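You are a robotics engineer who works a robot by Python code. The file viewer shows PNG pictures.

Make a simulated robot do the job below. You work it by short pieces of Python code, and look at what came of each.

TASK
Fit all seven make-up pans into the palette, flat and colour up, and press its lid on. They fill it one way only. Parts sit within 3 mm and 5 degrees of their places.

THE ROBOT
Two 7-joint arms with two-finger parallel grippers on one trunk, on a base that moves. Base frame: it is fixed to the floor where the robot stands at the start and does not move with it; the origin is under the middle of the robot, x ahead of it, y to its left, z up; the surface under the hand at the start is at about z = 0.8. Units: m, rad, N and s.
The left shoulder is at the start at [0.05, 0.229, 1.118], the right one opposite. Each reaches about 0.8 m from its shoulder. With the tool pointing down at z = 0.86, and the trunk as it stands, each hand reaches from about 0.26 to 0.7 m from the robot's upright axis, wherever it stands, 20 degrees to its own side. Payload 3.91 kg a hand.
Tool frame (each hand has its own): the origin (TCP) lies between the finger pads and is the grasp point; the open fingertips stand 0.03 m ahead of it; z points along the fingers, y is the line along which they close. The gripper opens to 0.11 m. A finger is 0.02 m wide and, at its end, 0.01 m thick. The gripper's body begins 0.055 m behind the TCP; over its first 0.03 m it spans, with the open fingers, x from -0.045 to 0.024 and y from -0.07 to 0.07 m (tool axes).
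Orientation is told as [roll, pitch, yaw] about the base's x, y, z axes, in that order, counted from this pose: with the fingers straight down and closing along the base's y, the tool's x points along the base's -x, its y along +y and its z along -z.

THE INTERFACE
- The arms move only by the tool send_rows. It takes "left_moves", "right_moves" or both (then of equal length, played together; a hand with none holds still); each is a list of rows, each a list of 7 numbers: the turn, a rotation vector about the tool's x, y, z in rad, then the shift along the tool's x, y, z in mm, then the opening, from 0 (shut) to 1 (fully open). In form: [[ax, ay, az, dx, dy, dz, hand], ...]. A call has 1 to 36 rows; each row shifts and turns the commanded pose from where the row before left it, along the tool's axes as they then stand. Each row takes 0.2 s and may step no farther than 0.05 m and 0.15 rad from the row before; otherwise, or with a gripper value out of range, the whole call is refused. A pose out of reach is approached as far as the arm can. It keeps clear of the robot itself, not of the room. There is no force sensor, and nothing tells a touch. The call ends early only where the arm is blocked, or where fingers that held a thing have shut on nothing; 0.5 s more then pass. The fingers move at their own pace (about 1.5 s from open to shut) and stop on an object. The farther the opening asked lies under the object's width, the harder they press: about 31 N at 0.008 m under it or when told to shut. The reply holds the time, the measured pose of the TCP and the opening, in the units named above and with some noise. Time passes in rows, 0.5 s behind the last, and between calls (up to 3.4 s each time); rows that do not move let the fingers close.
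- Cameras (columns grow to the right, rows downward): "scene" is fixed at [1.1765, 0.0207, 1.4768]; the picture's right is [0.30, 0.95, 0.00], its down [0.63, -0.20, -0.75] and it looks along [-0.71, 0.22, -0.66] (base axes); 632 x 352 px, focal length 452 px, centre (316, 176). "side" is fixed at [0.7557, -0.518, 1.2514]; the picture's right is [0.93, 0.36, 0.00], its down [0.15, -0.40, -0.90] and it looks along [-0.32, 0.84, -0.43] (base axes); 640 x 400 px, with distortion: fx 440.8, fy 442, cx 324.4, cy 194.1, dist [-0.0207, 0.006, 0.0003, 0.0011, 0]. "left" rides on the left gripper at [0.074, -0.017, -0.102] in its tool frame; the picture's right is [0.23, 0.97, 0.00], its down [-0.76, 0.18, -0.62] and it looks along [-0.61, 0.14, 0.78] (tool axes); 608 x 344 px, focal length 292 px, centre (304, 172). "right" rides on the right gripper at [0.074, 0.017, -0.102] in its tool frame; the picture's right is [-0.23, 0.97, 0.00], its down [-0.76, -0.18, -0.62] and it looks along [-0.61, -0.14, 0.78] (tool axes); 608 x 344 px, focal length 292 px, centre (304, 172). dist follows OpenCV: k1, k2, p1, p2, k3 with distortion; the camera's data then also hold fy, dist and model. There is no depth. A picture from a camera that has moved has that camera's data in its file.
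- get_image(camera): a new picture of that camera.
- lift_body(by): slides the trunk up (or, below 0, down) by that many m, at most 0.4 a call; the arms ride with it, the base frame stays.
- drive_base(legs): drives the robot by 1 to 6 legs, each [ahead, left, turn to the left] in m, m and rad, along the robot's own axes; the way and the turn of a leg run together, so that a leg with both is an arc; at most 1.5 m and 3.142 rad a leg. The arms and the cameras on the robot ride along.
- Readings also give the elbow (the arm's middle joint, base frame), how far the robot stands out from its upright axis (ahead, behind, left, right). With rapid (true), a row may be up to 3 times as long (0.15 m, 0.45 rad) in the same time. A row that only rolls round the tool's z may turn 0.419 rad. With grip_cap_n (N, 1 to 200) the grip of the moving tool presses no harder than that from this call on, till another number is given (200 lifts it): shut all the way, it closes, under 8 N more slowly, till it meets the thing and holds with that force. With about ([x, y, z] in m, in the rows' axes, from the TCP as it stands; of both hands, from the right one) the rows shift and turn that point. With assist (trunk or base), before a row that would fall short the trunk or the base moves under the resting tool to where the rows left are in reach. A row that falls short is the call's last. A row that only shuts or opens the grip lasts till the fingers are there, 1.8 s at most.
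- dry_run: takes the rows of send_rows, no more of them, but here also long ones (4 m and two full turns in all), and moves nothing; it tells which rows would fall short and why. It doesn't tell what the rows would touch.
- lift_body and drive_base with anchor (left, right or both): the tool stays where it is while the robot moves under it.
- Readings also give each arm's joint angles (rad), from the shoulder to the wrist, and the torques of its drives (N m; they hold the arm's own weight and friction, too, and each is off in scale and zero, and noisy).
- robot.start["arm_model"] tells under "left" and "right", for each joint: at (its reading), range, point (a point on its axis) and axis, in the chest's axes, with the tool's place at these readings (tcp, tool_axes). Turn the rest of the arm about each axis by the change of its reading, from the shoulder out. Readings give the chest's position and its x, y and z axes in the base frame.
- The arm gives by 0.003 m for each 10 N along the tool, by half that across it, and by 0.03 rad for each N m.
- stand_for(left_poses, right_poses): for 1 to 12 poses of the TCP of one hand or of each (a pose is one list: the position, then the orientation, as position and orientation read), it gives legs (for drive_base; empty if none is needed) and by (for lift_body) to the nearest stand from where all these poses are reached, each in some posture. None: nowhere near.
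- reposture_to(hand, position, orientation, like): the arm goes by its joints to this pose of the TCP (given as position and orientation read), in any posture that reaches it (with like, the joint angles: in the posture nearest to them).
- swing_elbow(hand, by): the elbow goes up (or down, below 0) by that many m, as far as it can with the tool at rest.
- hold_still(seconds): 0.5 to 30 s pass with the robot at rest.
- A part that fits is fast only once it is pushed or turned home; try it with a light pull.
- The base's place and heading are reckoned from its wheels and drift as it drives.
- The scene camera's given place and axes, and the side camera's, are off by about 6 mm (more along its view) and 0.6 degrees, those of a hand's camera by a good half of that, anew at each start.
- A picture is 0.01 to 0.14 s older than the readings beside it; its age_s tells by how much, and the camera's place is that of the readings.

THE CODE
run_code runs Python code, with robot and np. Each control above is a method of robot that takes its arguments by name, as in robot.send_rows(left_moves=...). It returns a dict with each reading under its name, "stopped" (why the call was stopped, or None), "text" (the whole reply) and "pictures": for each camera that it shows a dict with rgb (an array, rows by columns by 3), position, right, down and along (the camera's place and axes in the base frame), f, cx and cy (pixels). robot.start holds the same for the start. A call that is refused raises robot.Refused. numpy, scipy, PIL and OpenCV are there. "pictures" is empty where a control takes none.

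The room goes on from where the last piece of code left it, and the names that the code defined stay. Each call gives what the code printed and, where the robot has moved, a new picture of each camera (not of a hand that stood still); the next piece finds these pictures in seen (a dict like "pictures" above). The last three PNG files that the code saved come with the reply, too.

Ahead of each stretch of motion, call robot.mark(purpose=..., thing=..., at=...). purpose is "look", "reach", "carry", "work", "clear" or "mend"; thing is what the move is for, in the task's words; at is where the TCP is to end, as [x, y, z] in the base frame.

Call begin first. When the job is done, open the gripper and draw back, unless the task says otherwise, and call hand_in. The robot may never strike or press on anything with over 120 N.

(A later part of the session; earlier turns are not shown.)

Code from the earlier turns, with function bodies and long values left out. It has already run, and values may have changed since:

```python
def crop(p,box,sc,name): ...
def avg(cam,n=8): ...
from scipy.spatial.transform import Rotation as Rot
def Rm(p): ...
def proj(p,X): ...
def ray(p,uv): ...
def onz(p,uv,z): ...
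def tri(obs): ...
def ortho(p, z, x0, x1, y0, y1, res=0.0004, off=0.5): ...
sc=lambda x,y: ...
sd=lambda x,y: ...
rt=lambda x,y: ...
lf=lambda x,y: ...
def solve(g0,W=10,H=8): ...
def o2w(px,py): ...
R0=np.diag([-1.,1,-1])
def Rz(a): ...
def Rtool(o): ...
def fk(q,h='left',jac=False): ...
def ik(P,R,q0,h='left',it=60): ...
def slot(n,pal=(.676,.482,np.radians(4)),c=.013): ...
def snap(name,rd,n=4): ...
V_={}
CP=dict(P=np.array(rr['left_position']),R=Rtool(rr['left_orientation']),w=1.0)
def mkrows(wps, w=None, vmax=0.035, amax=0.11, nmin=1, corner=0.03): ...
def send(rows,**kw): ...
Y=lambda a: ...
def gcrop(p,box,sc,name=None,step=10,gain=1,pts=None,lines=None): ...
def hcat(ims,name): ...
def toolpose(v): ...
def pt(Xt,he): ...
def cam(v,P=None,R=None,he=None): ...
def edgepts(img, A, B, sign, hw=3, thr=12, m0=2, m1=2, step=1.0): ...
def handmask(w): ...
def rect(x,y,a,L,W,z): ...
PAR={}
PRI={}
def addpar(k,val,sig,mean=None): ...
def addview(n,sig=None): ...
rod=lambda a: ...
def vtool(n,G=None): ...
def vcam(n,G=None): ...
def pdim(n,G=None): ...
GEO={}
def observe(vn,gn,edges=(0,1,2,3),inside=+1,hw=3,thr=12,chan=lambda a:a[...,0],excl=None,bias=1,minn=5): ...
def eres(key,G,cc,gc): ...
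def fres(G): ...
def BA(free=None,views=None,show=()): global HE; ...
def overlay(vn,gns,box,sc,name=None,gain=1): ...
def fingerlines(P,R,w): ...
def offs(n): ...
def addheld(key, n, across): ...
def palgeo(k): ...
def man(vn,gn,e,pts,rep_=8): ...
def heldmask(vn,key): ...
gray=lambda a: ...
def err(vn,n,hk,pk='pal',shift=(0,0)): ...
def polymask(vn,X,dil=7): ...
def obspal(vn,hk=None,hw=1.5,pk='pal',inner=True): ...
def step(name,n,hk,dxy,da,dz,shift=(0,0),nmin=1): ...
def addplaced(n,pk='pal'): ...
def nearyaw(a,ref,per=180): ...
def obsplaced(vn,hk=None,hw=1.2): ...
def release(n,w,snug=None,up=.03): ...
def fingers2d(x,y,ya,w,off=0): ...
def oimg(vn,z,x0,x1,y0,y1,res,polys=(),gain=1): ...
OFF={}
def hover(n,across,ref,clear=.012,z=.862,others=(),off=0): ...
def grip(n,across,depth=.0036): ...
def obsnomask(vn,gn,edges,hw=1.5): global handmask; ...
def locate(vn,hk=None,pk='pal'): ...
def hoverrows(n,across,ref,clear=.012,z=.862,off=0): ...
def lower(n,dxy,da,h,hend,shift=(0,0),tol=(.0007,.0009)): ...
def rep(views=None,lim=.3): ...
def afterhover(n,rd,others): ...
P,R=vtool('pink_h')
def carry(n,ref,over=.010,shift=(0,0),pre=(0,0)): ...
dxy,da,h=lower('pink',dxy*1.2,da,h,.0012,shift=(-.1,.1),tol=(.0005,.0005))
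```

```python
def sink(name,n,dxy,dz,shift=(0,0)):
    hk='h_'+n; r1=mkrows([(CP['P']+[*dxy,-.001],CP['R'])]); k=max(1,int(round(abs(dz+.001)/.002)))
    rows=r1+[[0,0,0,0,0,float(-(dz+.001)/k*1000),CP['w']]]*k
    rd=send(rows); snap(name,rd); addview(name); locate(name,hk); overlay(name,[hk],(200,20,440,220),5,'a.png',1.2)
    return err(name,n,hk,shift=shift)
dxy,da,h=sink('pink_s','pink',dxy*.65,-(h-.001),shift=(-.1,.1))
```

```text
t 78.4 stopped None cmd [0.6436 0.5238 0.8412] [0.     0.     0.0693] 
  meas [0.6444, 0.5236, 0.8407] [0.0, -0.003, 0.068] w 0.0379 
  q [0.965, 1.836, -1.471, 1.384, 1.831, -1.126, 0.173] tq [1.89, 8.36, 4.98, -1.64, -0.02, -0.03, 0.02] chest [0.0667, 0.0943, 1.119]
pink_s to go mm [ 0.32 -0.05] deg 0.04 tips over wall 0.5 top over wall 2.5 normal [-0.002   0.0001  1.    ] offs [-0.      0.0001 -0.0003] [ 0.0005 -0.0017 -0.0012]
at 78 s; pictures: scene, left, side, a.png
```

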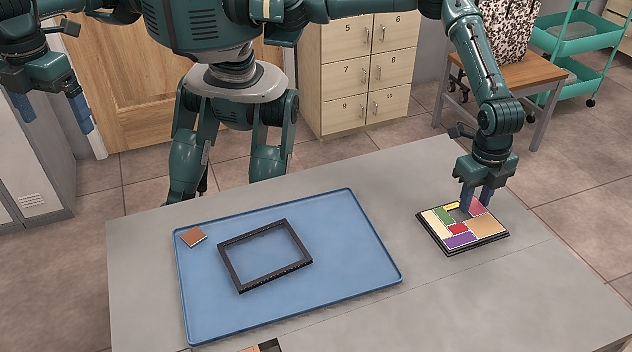

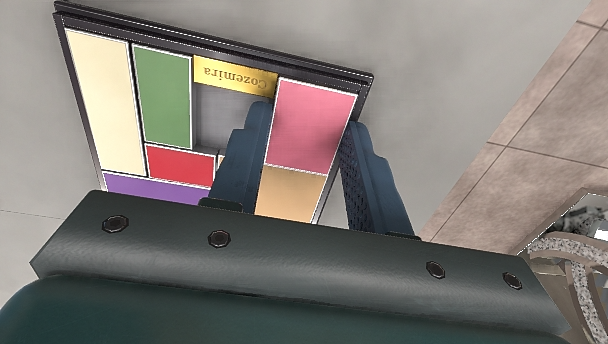

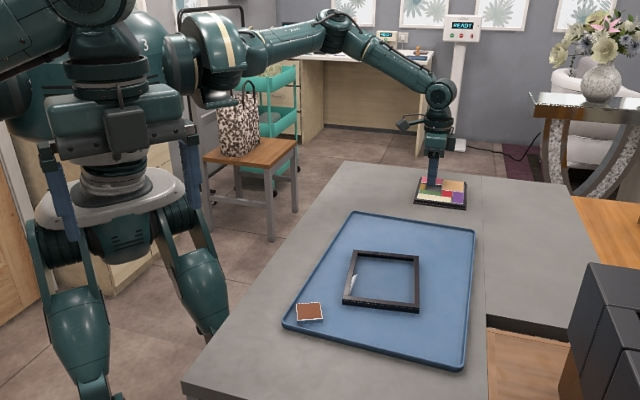

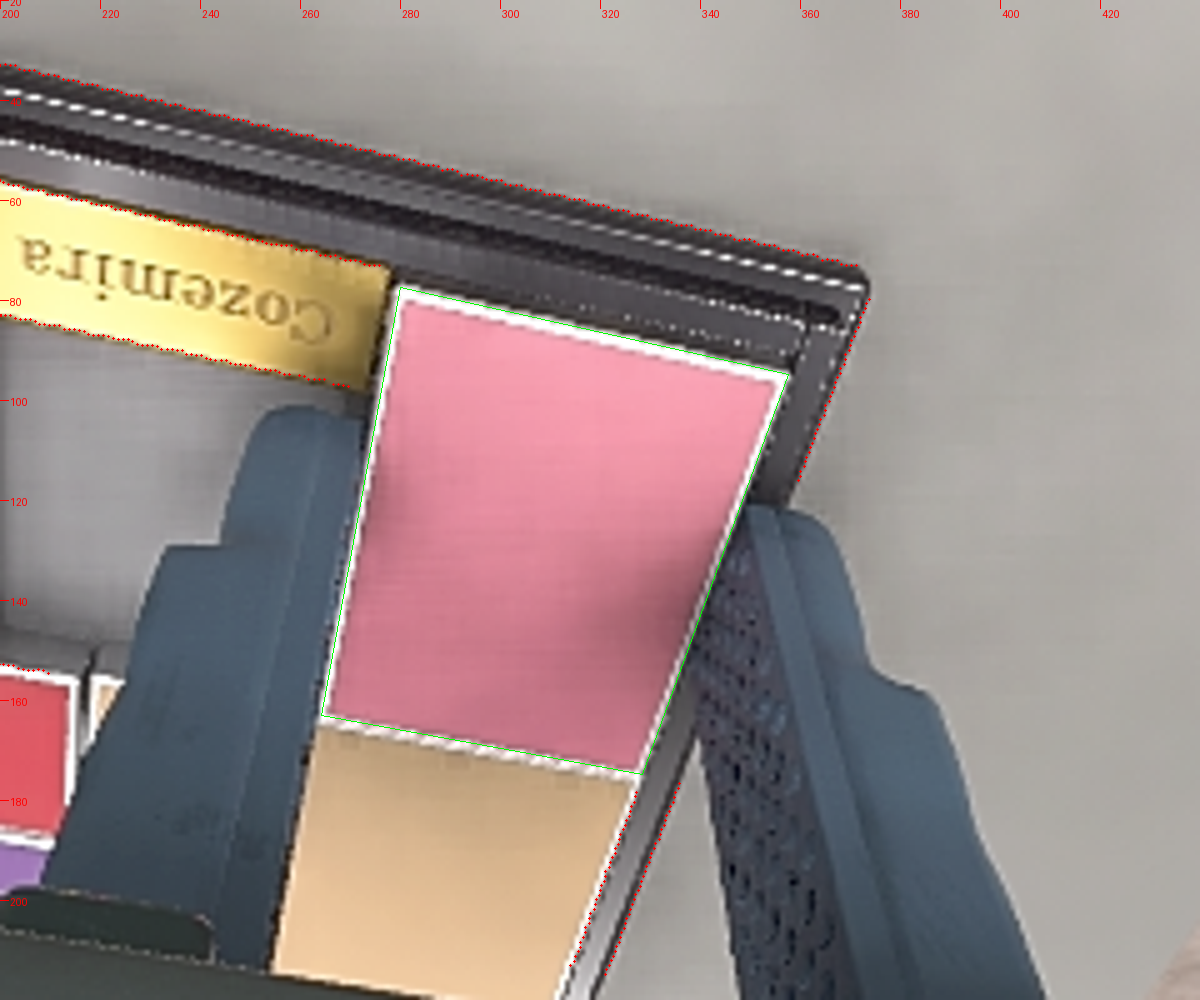

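```python
release('pink',.41)
gcrop(V_['pink_u'],(80,0,400,220),4,'a.png',20)
x,y,a=PAR['t_brown']; pol=fingers2d(x,y,np.degrees(a)+90,.0455,.005)
hcat([oimg(v,.811,.49,.60,-.09,.02,.00022,pol) for v in('red_h','right','scene')],'b.png')
for z in(.862,.837):
    x,y,rows=hoverrows('brown',0,27,z=z,clear=.008,off=.005); print(robot.dry_run(left_moves=rows)['text'])
```

```text
t 80.2 stopped None cmd [0.6436 0.5238 0.8712] [0.     0.     0.0693] 
  meas [0.6424, 0.5245, 0.8711] [0.001, -0.003, 0.068] w 0.0466 
  q [0.974, 1.878, -1.398, 1.412, 1.817, -1.206, 0.18] tq [2.03, 8.96, 5.52, -1.34, -0.05, -0.1, 0.04] chest [0.0667, 0.0943, 1.119]
he [ 1.84 -2.12 -1.65  3.2   1.25  1.42] +- [0.13 0.11 0.27 0.47 0.56 0.55]
cell [12.97  1.37] +- [0.02 0.05]
pal [673.89 480.81  70.52] +- [0.11 0.1  0.74]
pdim [104.51 130.58   3.88   2.81] +- [0.13 0.15 0.07 0.07]
pz [810.32   5.99   5.9   10.58] +- [0.26 0.1  0.16 0.19]
ztray [810.42] +- [0.29]
proud [1.46] +- [0.09]
v_pink_u [ 0.13  0.34 -0.23  0.18  0.61 -0.26] +- [0.13 0.13 0.13 0.69 0.71 0.55]
p_tan [-0.57  0.39 -3.81] +- [0.04 0.04 0.97]
p_cream [-0.3  -0.18  0.66] +- [0.04 0.05 0.94]
p_purple [-0.27 -0.26  6.25] +- [0.05 0.05 1.42]
p_green [0.01 0.33 1.71] +- [0.04 0.04 1.57]
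p_red [0.25 0.14 4.47] +- [0.05 0.05 3.44]
p_pink [-0.52 -0.   -0.59] +- [0.09 0.09 4.04]
every row is in reach
every row is in reach
at 80 s; pictures: scene, left, side, a.png, b.png
```

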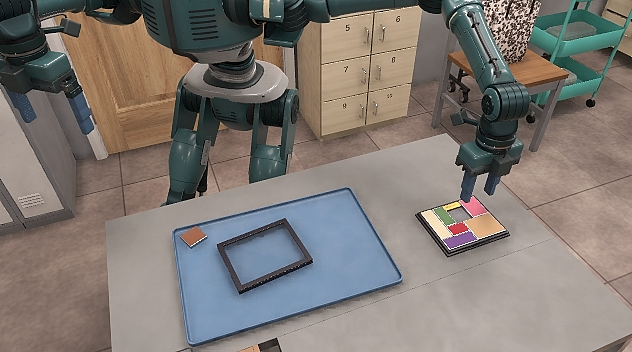

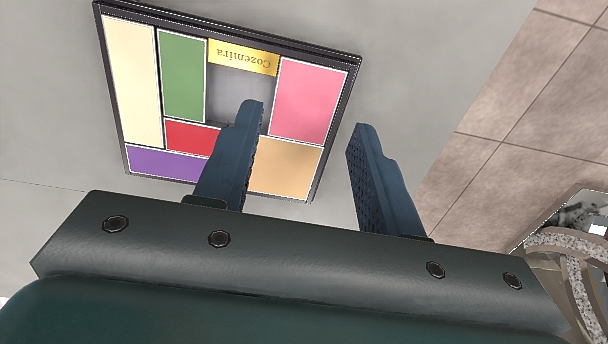

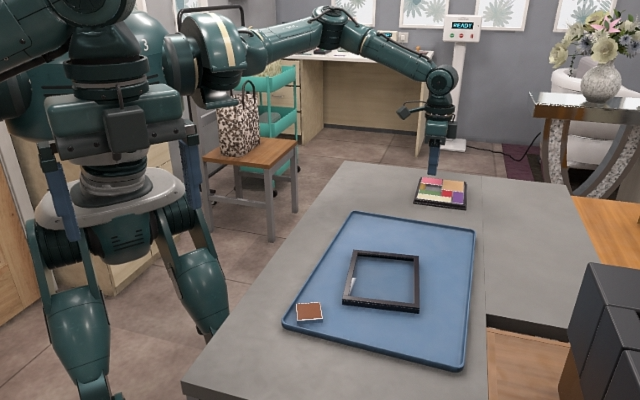

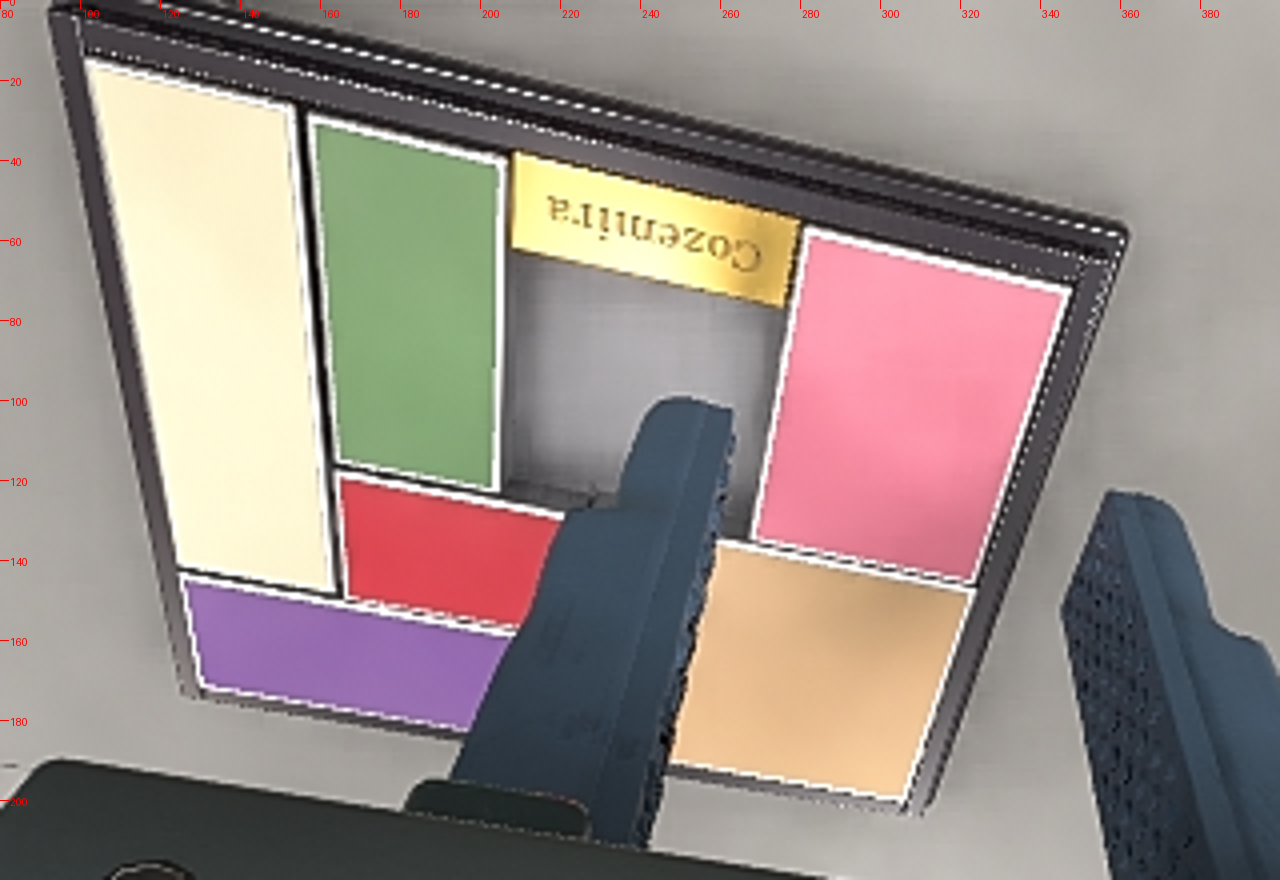

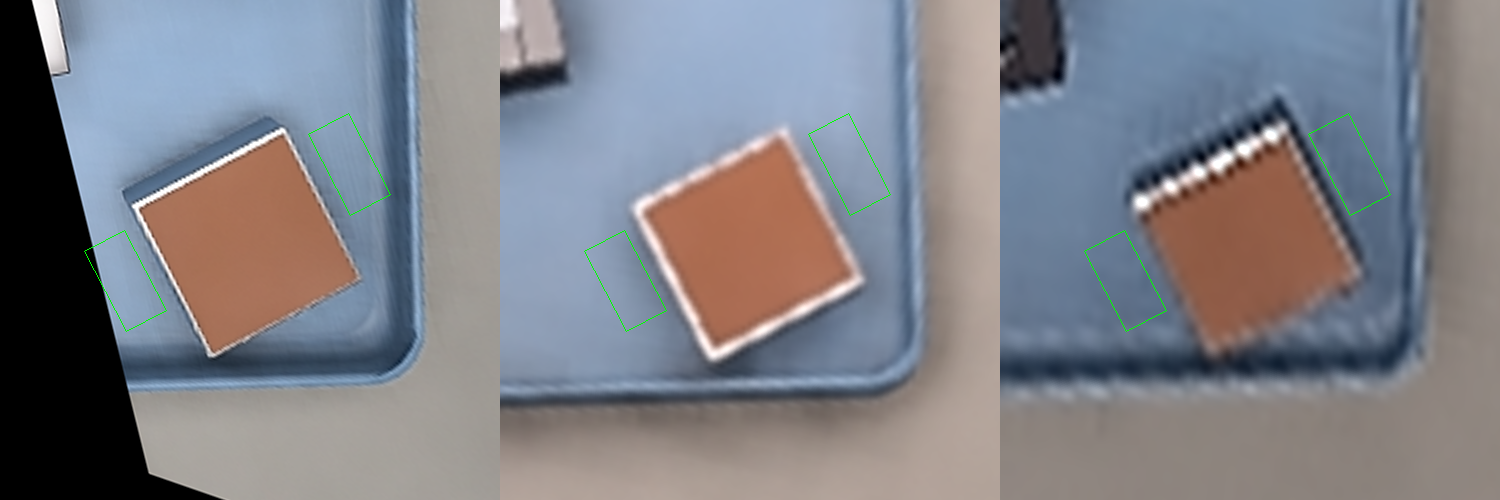

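```python
ZT=.89
hover('brown',0,27,clear=.008,off=.006)
```

```text
20 every row is in reach
t 84.6 stopped None cmd [ 0.5519 -0.0318  0.862 ] [0.     0.     0.4788] 
  meas [0.5498, -0.0333, 0.8588] [0.002, 0.002, 0.478] w 0.0466 
  q [1.147, 0.67, -1.22, 1.714, 1.258, -1.688, 2.051] tq [13.09, 1.68, 5.83, 2.13, -0.02, 0.06, -0.03] chest [0.0655, 0.0955, 1.1188]
t_brown [  546.54   -34.61 -1092.88] +- [0.06 0.06 3.19]
v_brown_h [-0.07  0.37  0.34  0.1  -0.01  0.04] +- [0.13 0.12 0.27 0.8  0.79 0.79]
(array([-0.0026, -0.0004, -0.0025]), array([ 0.0002,  0.003 , -0.0014]))
at 85 s; pictures: scene, left, side, b.png
```

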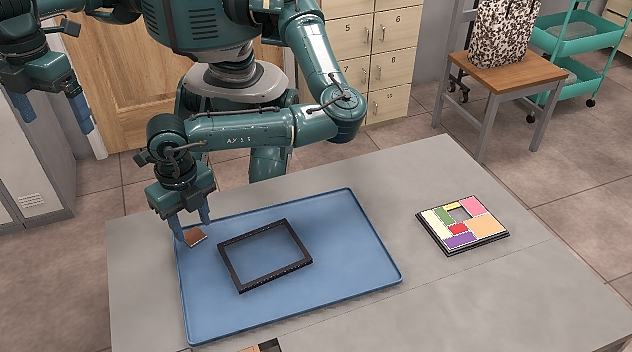

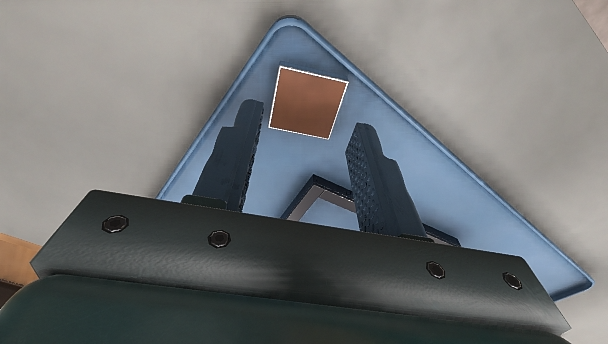

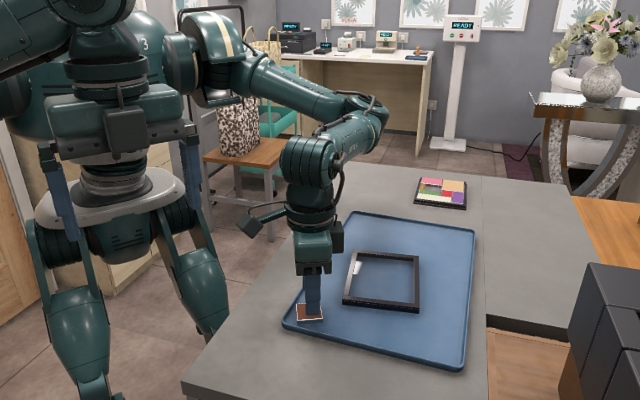

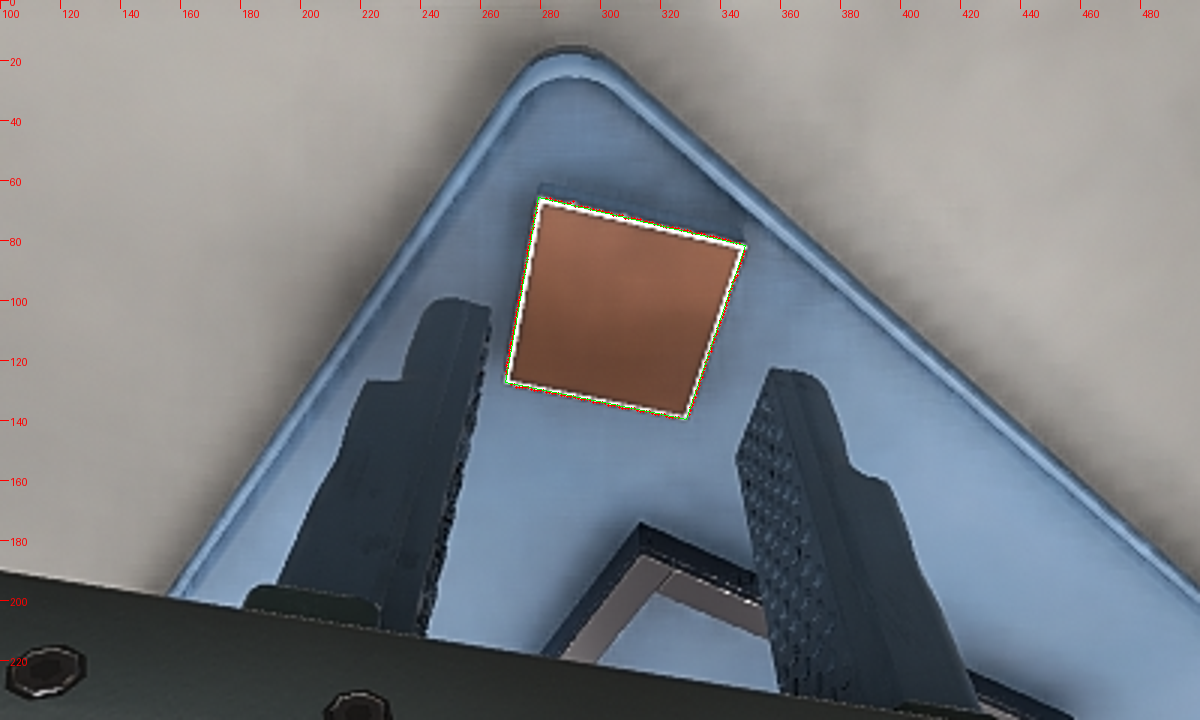

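```python
def grip(n,across,depth=.0036,k=(.4,.4,.2)):
    dP,dR=offs(n+'_h'); x,y,a=PAR['t_'+n]; x,y=OFF[n]+[x,y]; cur=np.degrees(Rot.from_matrix(CP['R']@R0).as_euler('xyz')[2])
    ya=nearyaw(np.degrees(a-dR[2]),cur,90); tg=np.array([x,y,PAR['ztray'][0]+.03-depth])-dP*k
    rows=mkrows([(tg,Y(ya))],vmax=.015)+[[0,0,0,0,0,0,CP['w']],[0,0,0,0,0,0,0]]
    txt=robot.dry_run(left_moves=rows)['text']; assert 'every row' in txt,txt
    rd=send(rows,grip_cap_n=15); vn=n+'_g'; snap(vn,rd); addview(vn); addheld('h_'+n,n,across)
    P,R=vtool(vn); m,sg=PRI['h_'+n]; m[0]=(R.T@(np.r_[PAR['t_'+n][:2],P[2]]-P))[0]; m[2]=P[2]-PAR['ztray'][0]; sg[2]=.0008; sg[4]=.004; PAR['h_'+n]=m.copy()
    for hw in(5,2): observe(vn,'h_'+n,hw=hw); BA(['h_'+n],[vn],show=['h_'+n])
    rep([vn]); overlay(vn,['h_'+n],(200,30,420,210),5,'a.png')
grip('brown',0,depth=.0033)
obsnomask('brown_g','h_brown',(0,)); BA(['h_brown'],['brown_g'],show=['h_brown']); rep(['brown_g']); print(PAR['gold'])
```

```text
t 86.6 stopped None cmd [ 0.5529 -0.0317  0.8376] [0.     0.     0.4793] 
  meas [0.5518, -0.0312, 0.838] [0.002, 0.002, 0.478] w 0.0377 
  q [1.11, 0.67, -1.234, 1.688, 1.225, -1.646, 2.026] tq [13.41, 1.15, 5.7, 1.93, 0.01, 0.01, -0.01] chest [0.0655, 0.0955, 1.1188]
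h_brown [ 6.98  0.18 27.11  0.35 -0.88 -0.82] +- [0.16 0.09 0.29 3.86 3.53 4.3 ]
h_brown [ 6.99  0.19 27.1   0.4  -0.88 -1.28] +- [0.16 0.09 0.29 3.86 3.53 4.3 ]
h_brown [ 7.    0.18 27.09  0.49 -0.74 -0.66] +- [0.16 0.08 0.31 3.83 3.59 3.73]
[-0.0457  0.0066  0.0122  0.0378 -0.0002]
at 87 s; pictures: scene, left, side, a.png
```

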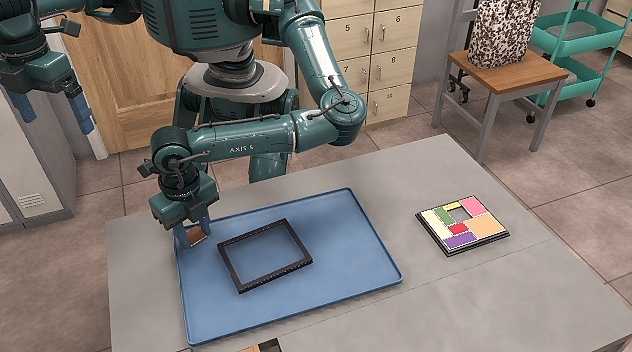

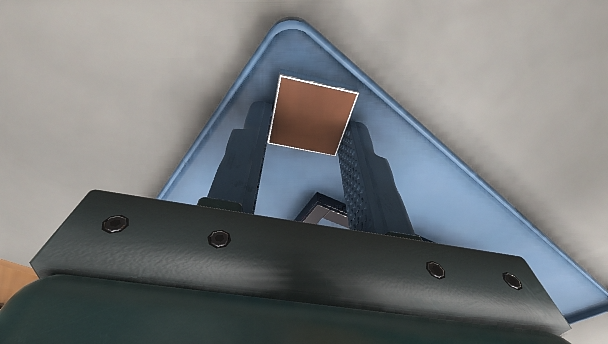

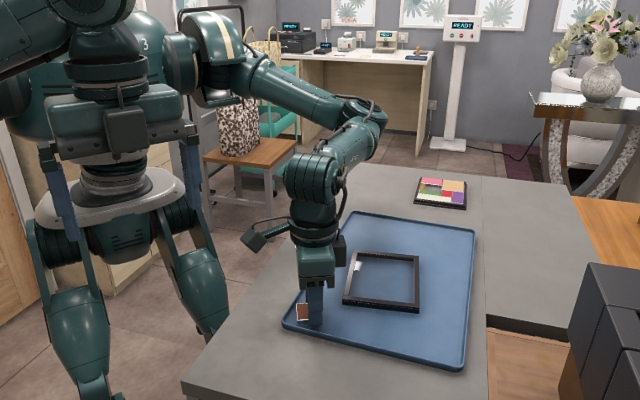

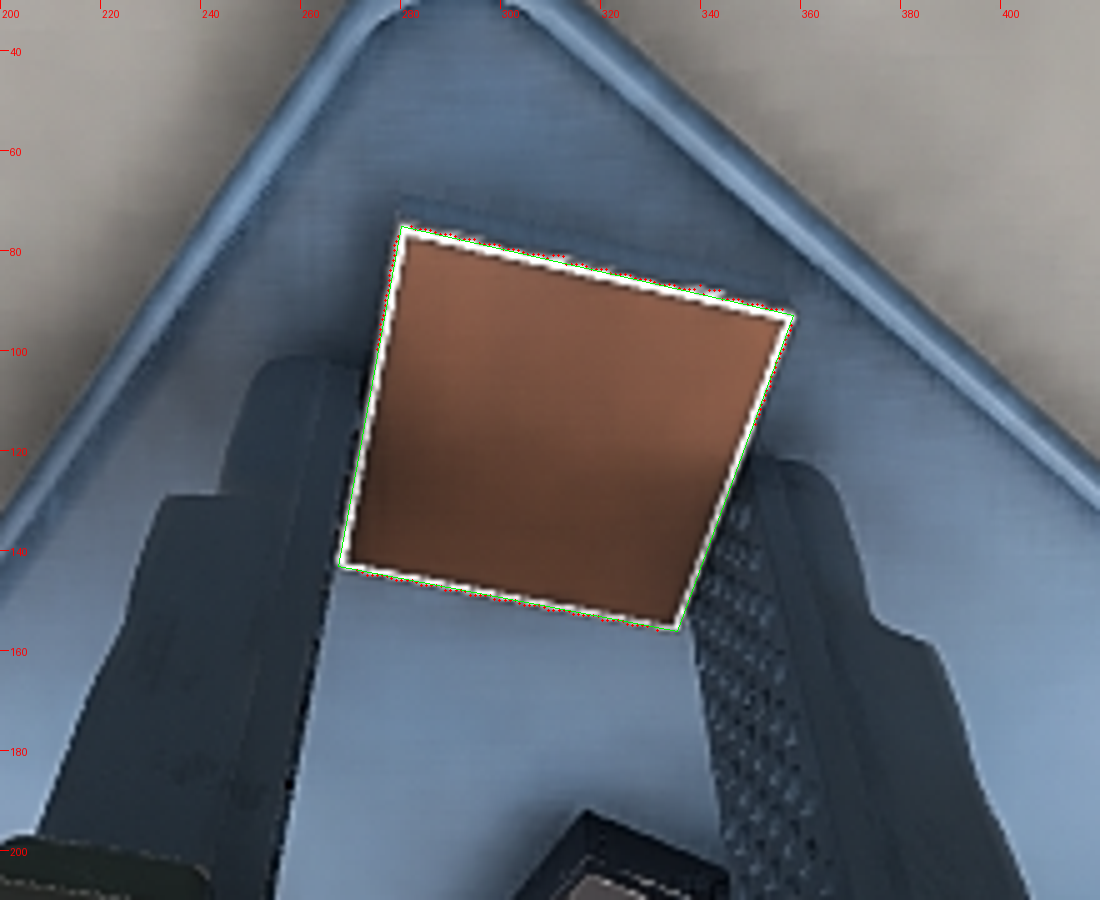

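```python
dxy,da,h=carry('brown',4,over=.0095,shift=(-.35,.17),pre=(-.35,.17))
```

```text
4.002715557080087 22 every row is in reach
t 91.3 stopped None cmd [0.6607 0.4864 0.8498] [0.     0.     0.0699] 
  meas [0.6634, 0.4861, 0.8501] [0.002, 0.0, 0.072] w 0.0376 
  q [0.932, 1.782, -1.36, 1.414, 1.772, -1.185, 0.284] tq [3.32, 9.28, 5.43, -1.15, 0.0, 0.02, 0.04] chest [0.0655, 0.0956, 1.1183]
('brown_p', 'pal_ft', 2) 178 med -0.43 sd 0.22
('brown_p', 'p_purple', 3) 10 med -0.56 sd 0.20
('brown_p', 'p_pink', 0) 89 med 0.35 sd 0.13
[-0.0007 -0.0003  0.0017 -0.0005  0.0007 -0.0005]
brown_p to go mm [-1.07 -0.26] deg -0.11 tips over wall 10.7 top over wall 13.7 normal [-0.0005 -0.0014  1.    ] offs [0.0011 0.0002 0.0012] [0.0018 0.0003 0.0019]
at 91 s; pictures: scene, left, side, a.png
```

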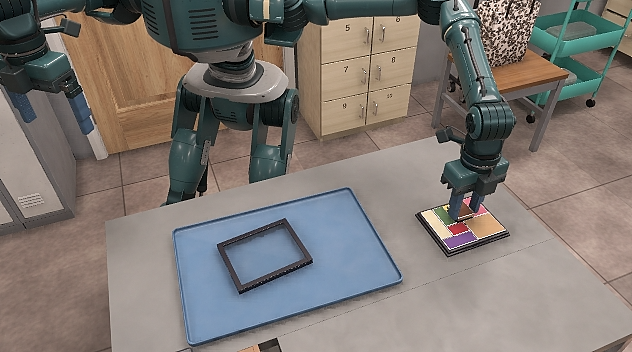

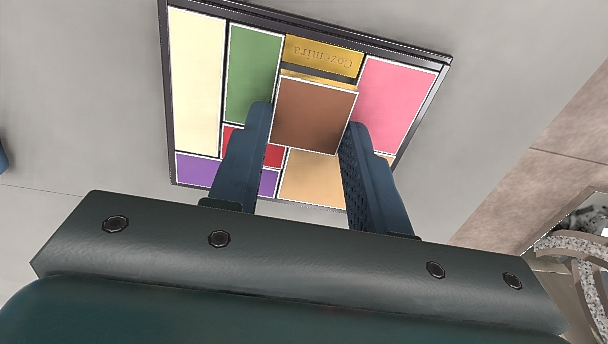

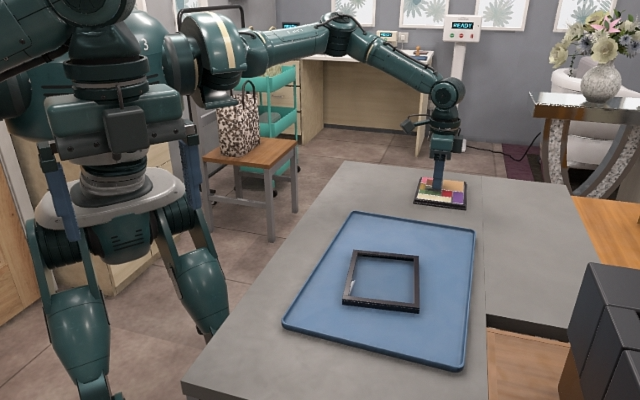

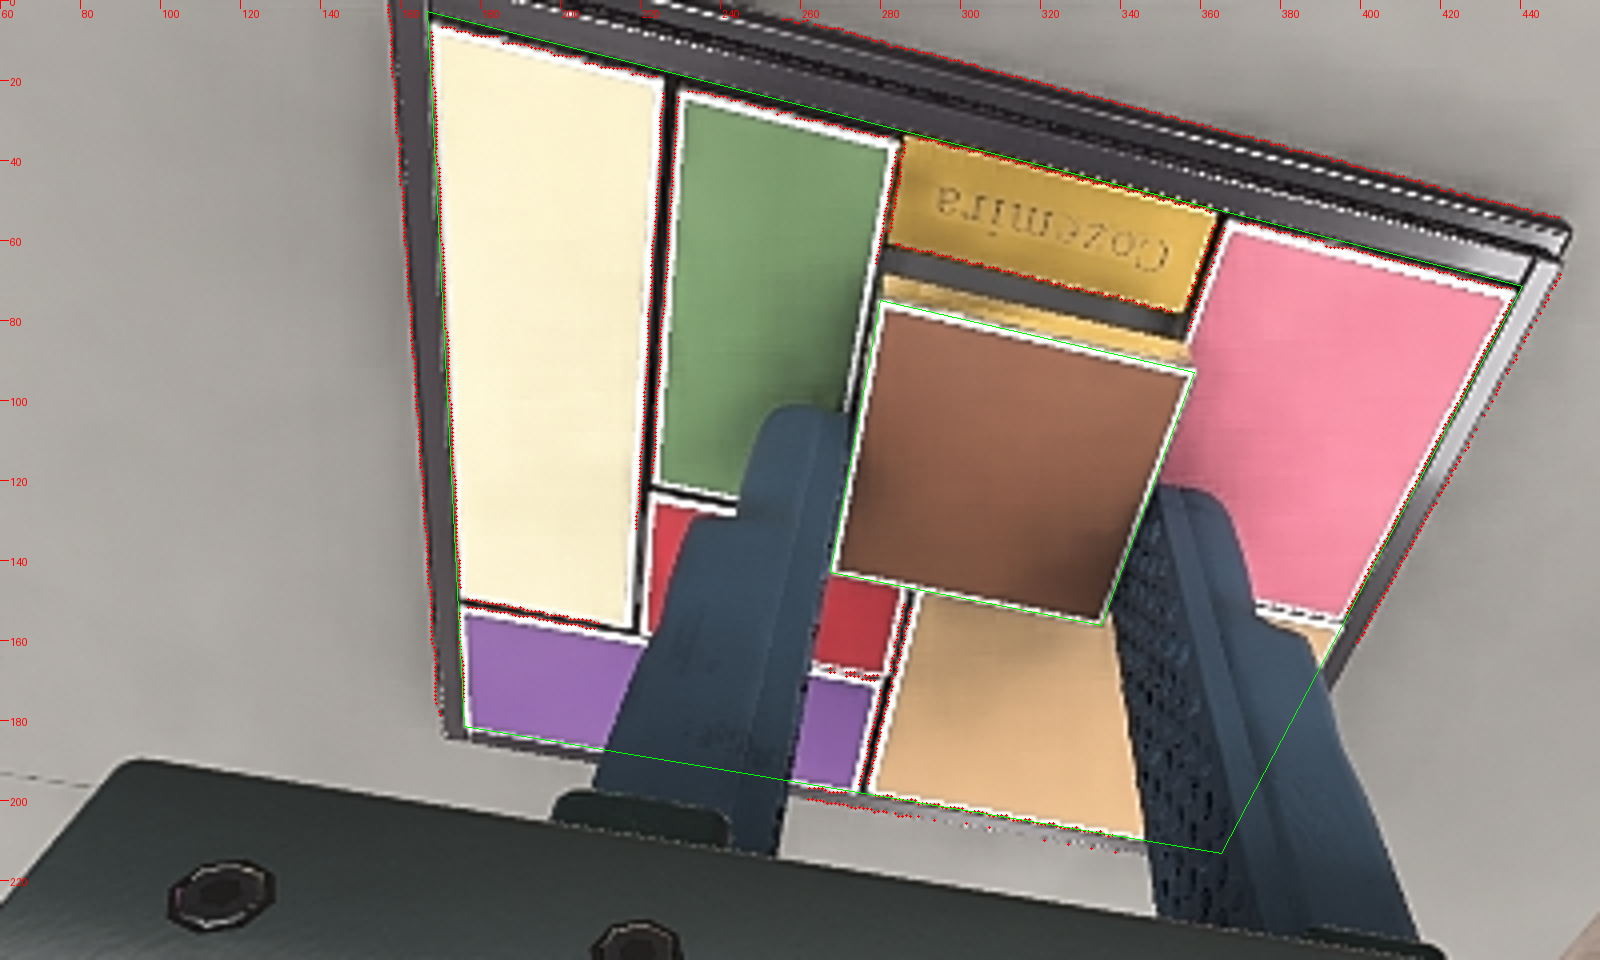

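```python
dxy,da,h=lower('brown',dxy,da,h-.0008,.0024,shift=(-.35,.17),tol=(.0005,.0006))
```

```text
t 92.0 stopped None cmd [0.66   0.4862 0.8464] [0.     0.     0.0689] 
  meas [0.6618, 0.4853, 0.8458] [0.003, 0.0, 0.073] w 0.0376 
  q [0.929, 1.778, -1.365, 1.414, 1.772, -1.175, 0.288] tq [2.86, 8.21, 5.05, -1.48, 0.08, 0.08, -0.01] chest [0.0655, 0.0956, 1.1183]
brown_q to go mm [-0.65  0.74] deg -0.14 tips over wall 6.0 top over wall 8.9 normal [-0.0007 -0.0014  1.    ] offs [ 0.0013 -0.0006 -0.    ] [0.0018 0.0001 0.0034]
NOT ALIGNED
at 92 s; pictures: scene, left, side
```

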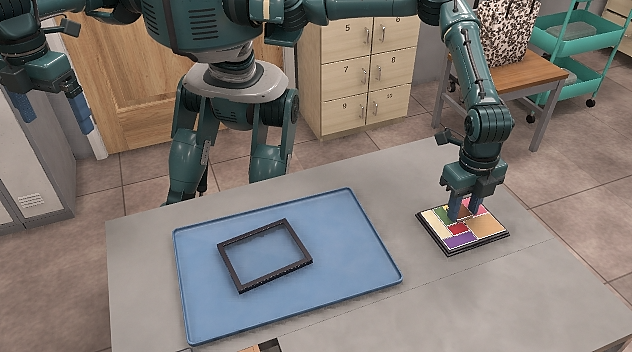

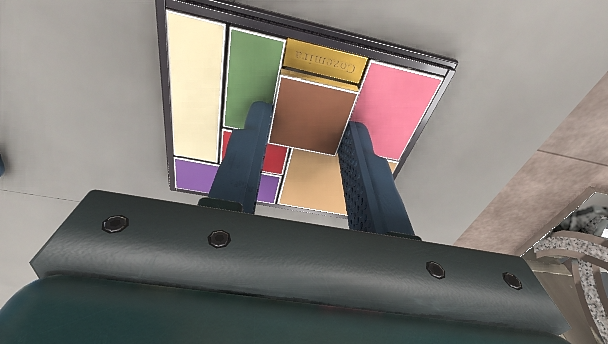

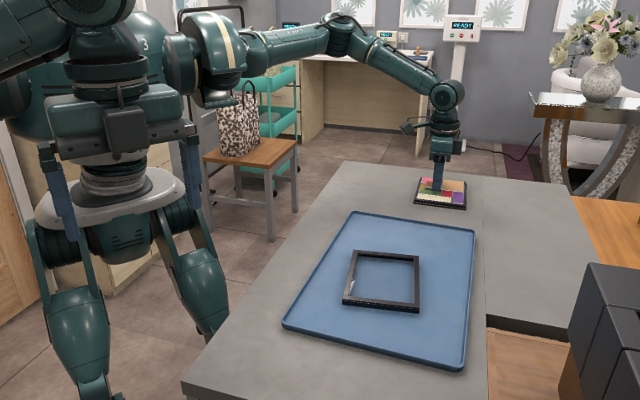

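```python
rows=mkrows([(CP['P']+[-.0004,.0005,-.0002],CP['R'])])+[[0,0,0,0,0,1.0,0],[0,0,0,0,0,1.2,0],[0,0,0,0,0,1.0,0]]
rd=send(rows); snap('brown_s',rd); addview('brown_s'); locate('brown_s','h_brown'); overlay('brown_s',['h_brown'],(200,20,440,220),5,'a.png',1.2)
dxy,da,h=err('brown_s','brown','h_brown',shift=(-.35,.17))
```

```text
t 93.1 stopped None cmd [0.6596 0.4867 0.843 ] [0.     0.     0.0689] 
  meas [0.6602, 0.4858, 0.843] [0.003, 0.0, 0.073] w 0.0377 
  q [0.925, 1.778, -1.374, 1.414, 1.777, -1.164, 0.286] tq [2.01, 7.58, 4.11, -1.0, 0.02, 0.02, 0.01] chest [0.0652, 0.0953, 1.1183]
brown_s to go mm [ 0.98 -0.23] deg -0.14 tips over wall 3.6 top over wall 6.5 normal [-0.0012 -0.0007  1.    ] offs [ 0.     -0.0002  0.001 ] [ 0.0012 -0.0004  0.0034]
at 93 s; pictures: scene, side, a.png
```

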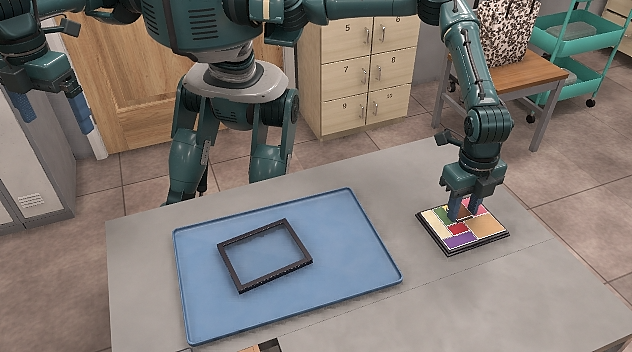

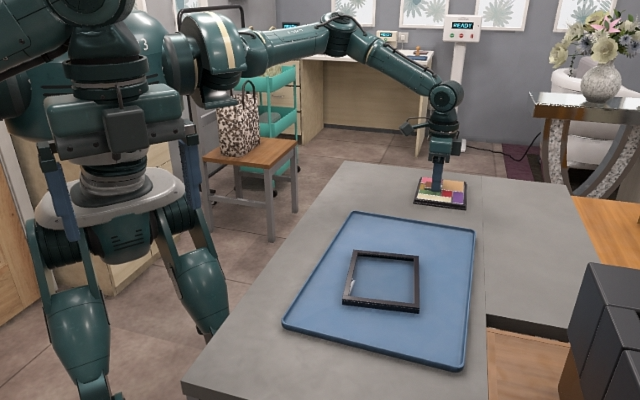

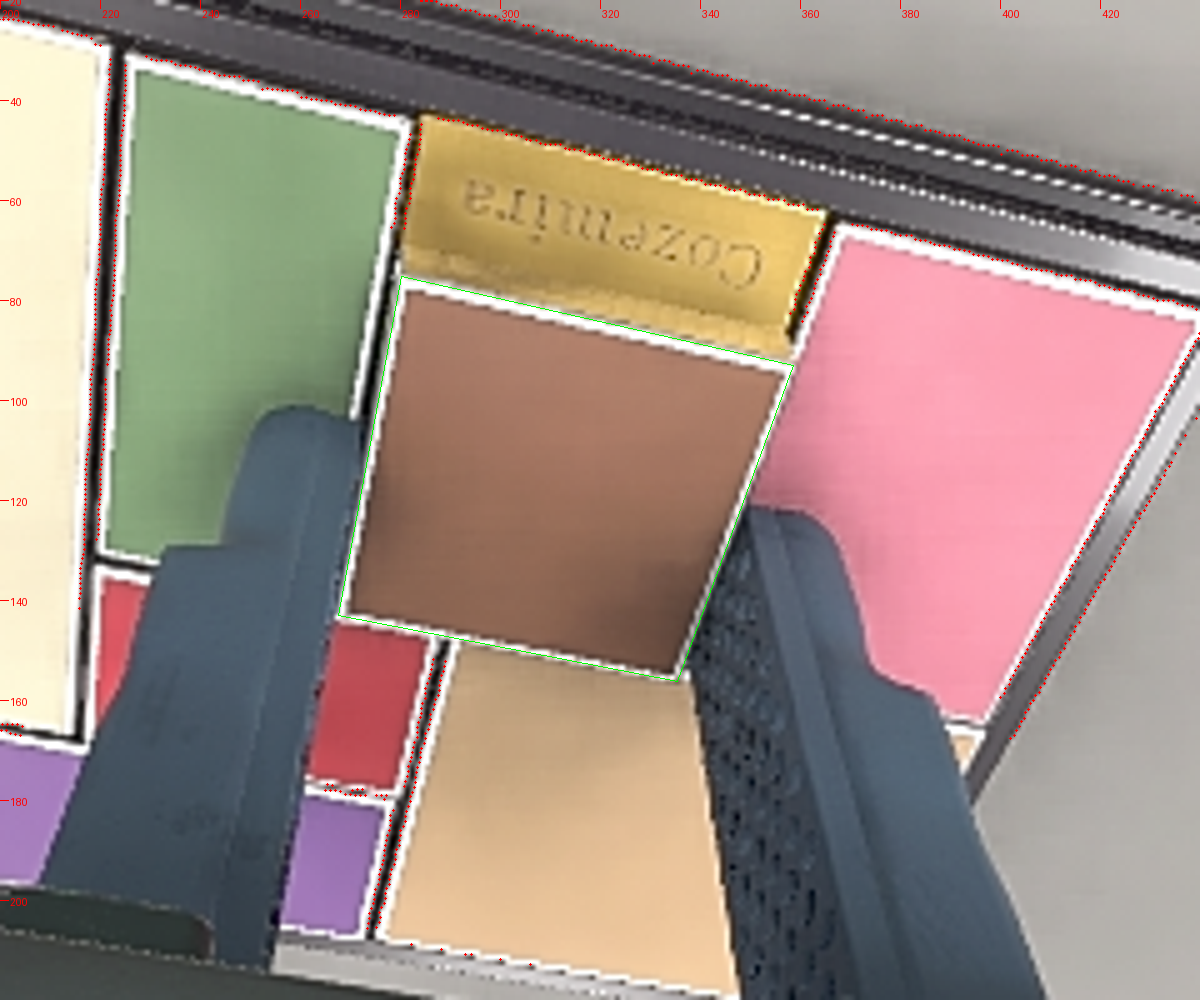

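```python
dxy,da,h=step('brown_t','brown','h_brown',np.array([.0008,0]),0,-.0006,shift=(-.35,.17),nmin=2)
overlay('brown_t',['h_brown'],(240,40,400,180),7,'a.png',1.0)
```

```text
t 94.1 stopped None cmd [0.6604 0.4867 0.8424] [0.     0.     0.0689] 
  meas [0.6595, 0.4869, 0.8425] [0.002, 0.004, 0.073] w 0.0376 
  q [0.925, 1.775, -1.374, 1.407, 1.778, -1.166, 0.281] tq [2.68, 8.83, 4.8, -0.89, -0.05, 0.13, 0.04] chest [0.0652, 0.0953, 1.1183]
brown_t to go mm [ 0.36 -0.5 ] deg -0.15 tips over wall 2.3 top over wall 5.2 normal [ 0.0021 -0.0007  1.    ] offs [-0.0001  0.0001  0.0003] [0.0011 0.0029 0.0036]
at 94 s; pictures: scene, side, a.png
```

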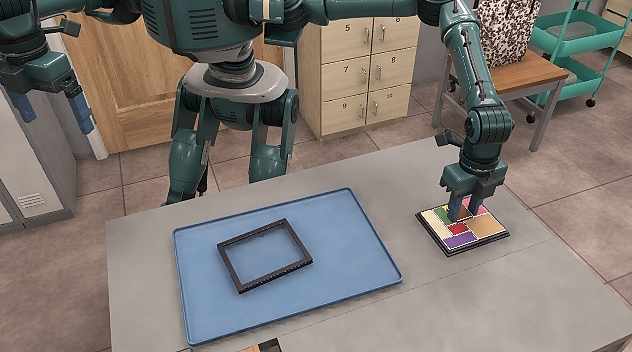

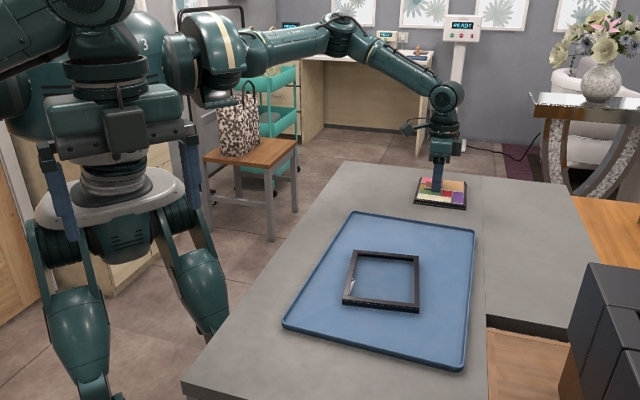

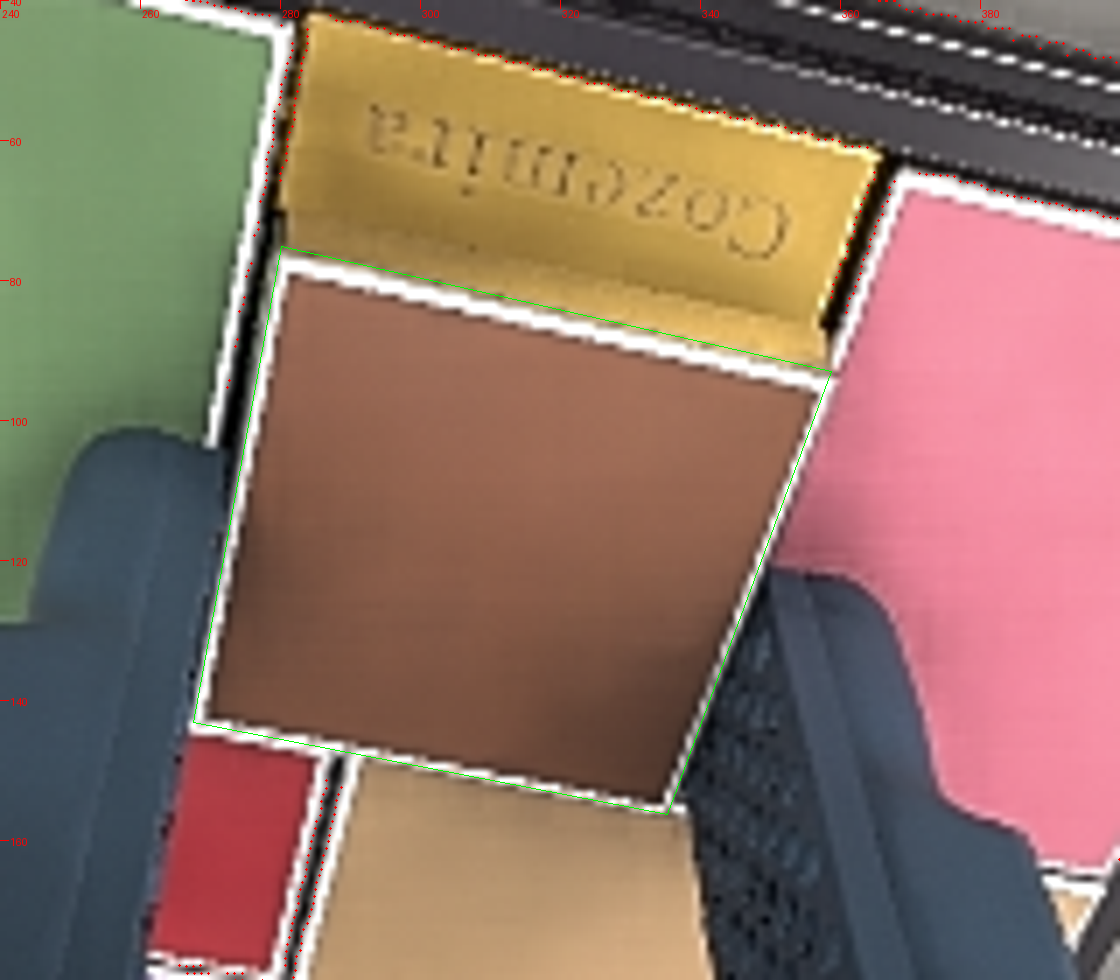

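```python
for vn in('brown_q','brown_s','brown_t'):
    k='hb_'+vn; addheld(k,'brown',0); addpar(k,PAR['h_brown'],[.0002,.0002,.0006,.003,.05,.003])
    for hw in(2,1.5): observe(vn,k,hw=hw,chan=lambda a:a[...,2],thr=25); obsnomask(vn,k,(0,2)); BA([k],[vn],show=[k] if hw<2 else ())
    pl=PAR['pal']; X=(GEO[k](PAR,vn,.0073)-[*pl[:2],PAR['pz'][0]])@Rz(pl[2]); print(np.round(X*1000,2))
print(np.round((GEO['pal_g'](PAR,0)-[*pl[:2],PAR['pz'][0]])@Rz(pl[2])*1000,2)); print(np.round((GEO['p_tan'](PAR,0)-[*pl[:2],PAR['pz'][0]])@Rz(pl[2])*1000,2))
hcat([gcrop(V_[v],(268,55,303,90),14) for v in('brown_q','brown_s','brown_t')],'a.png')
hcat([gcrop(V_[v],(335,68,370,103),14) for v in('brown_q','brown_s','brown_t')],'b.png')
```

```text
hb_brown_q [  6.91   0.25  27.42   0.75 -13.87   0.5 ] +- [0.13 0.07 0.26 2.92 7.63 2.49]
[[-37.83  24.71   1.08]
 [ -0.28  24.76   1.6 ]
 [ -0.23 -12.8    1.56]
 [-37.78 -12.85   1.04]]
hb_brown_s [ 6.93  0.18 27.06  0.88 -2.3  -0.84] +- [0.13 0.07 0.26 2.92 7.58 2.5 ]
[[-39.51  25.69  -0.76]
 [ -1.95  25.79  -0.66]
 [ -1.85 -11.77  -0.67]
 [-39.41 -11.87  -0.77]]
hb_brown_t [ 6.82  0.16 26.6   1.01 30.71 -0.78] +- [0.13 0.07 0.26 2.93 7.21 2.5 ]
[[-39.03  25.9   -0.93]
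 [ -1.5   26.    -2.19]
 [ -1.39 -11.55  -2.2 ]
 [-38.93 -11.66  -0.94]]
[[-39.61  25.46  -0.17]
 [-51.79  25.46  -0.17]
 [-51.79 -12.33  -0.17]
 [-39.61 -12.33  -0.17]]
[[50.76 64.48  1.46]
 [ 0.23 64.67  1.46]
 [-0.01  1.17  1.46]
 [50.52  0.98  1.46]]
at 94 s; pictures: a.png, b.png
```

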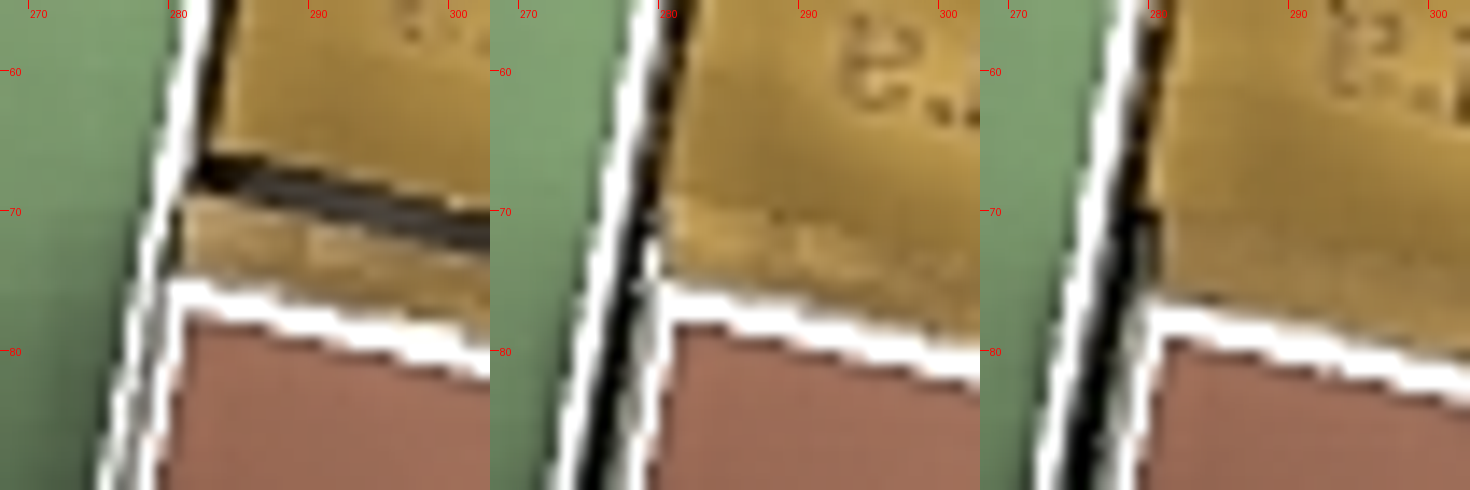

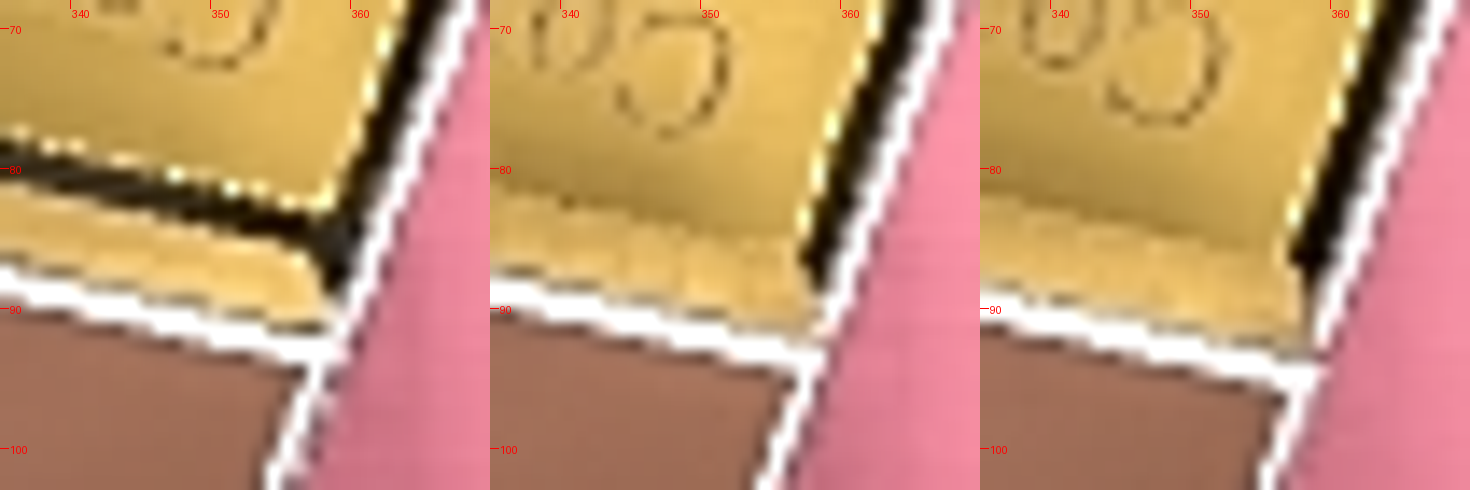

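```python
def heldnow(vn):
    k='hb_'+vn; addheld(k,'brown',0); addpar(k,PAR['hb_brown_t'],[.0002,.0002,.0006,.003,.05,.003])
    for hw in(2,1.5): observe(vn,k,hw=hw,chan=lambda a:a[...,2],thr=25); obsnomask(vn,k,(0,2)); BA([k],[vn],show=[k] if hw<2 else ())
    pl=PAR['pal']; X=(GEO[k](PAR,vn,.0073)-[*pl[:2],PAR['pz'][0]])@Rz(pl[2]); print(np.round(X*1000,2))
dxy,da,h=step('brown_v','brown','h_brown',np.array([.0009,-.0001]),0,0,shift=(-.35,.17),nmin=2); heldnow('brown_v')
gcrop(V_['brown_v'],(240,40,400,180),7,'a.png')
```

```text
t 94.6 stopped None cmd [0.6613 0.4866 0.8424] [0.     0.     0.0689] 
  meas [0.6598, 0.4867, 0.8424] [0.002, 0.003, 0.071] w 0.0376 
  q [0.923, 1.773, -1.374, 1.407, 1.777, -1.166, 0.283] tq [3.14, 8.64, 4.93, -0.9, 0.02, 0.37, 0.02] chest [0.0652, 0.0955, 1.1183]
brown_v to go mm [ 0.36 -0.48] deg -0.11 tips over wall 2.3 top over wall 5.2 normal [ 0.0011 -0.0011  1.    ] offs [-0.001   0.0002  0.0003] [0.0016 0.0019 0.0028]
hb_brown_v [ 6.79  0.18 26.62  1.54 31.73 -0.78] +- [0.13 0.07 0.26 2.93 7.26 2.5 ]
[[-38.97  25.9   -0.97]
 [ -1.44  25.98  -2.22]
 [ -1.36 -11.58  -2.23]
 [-38.9  -11.65  -0.97]]
at 95 s; pictures: scene, side, a.png
```

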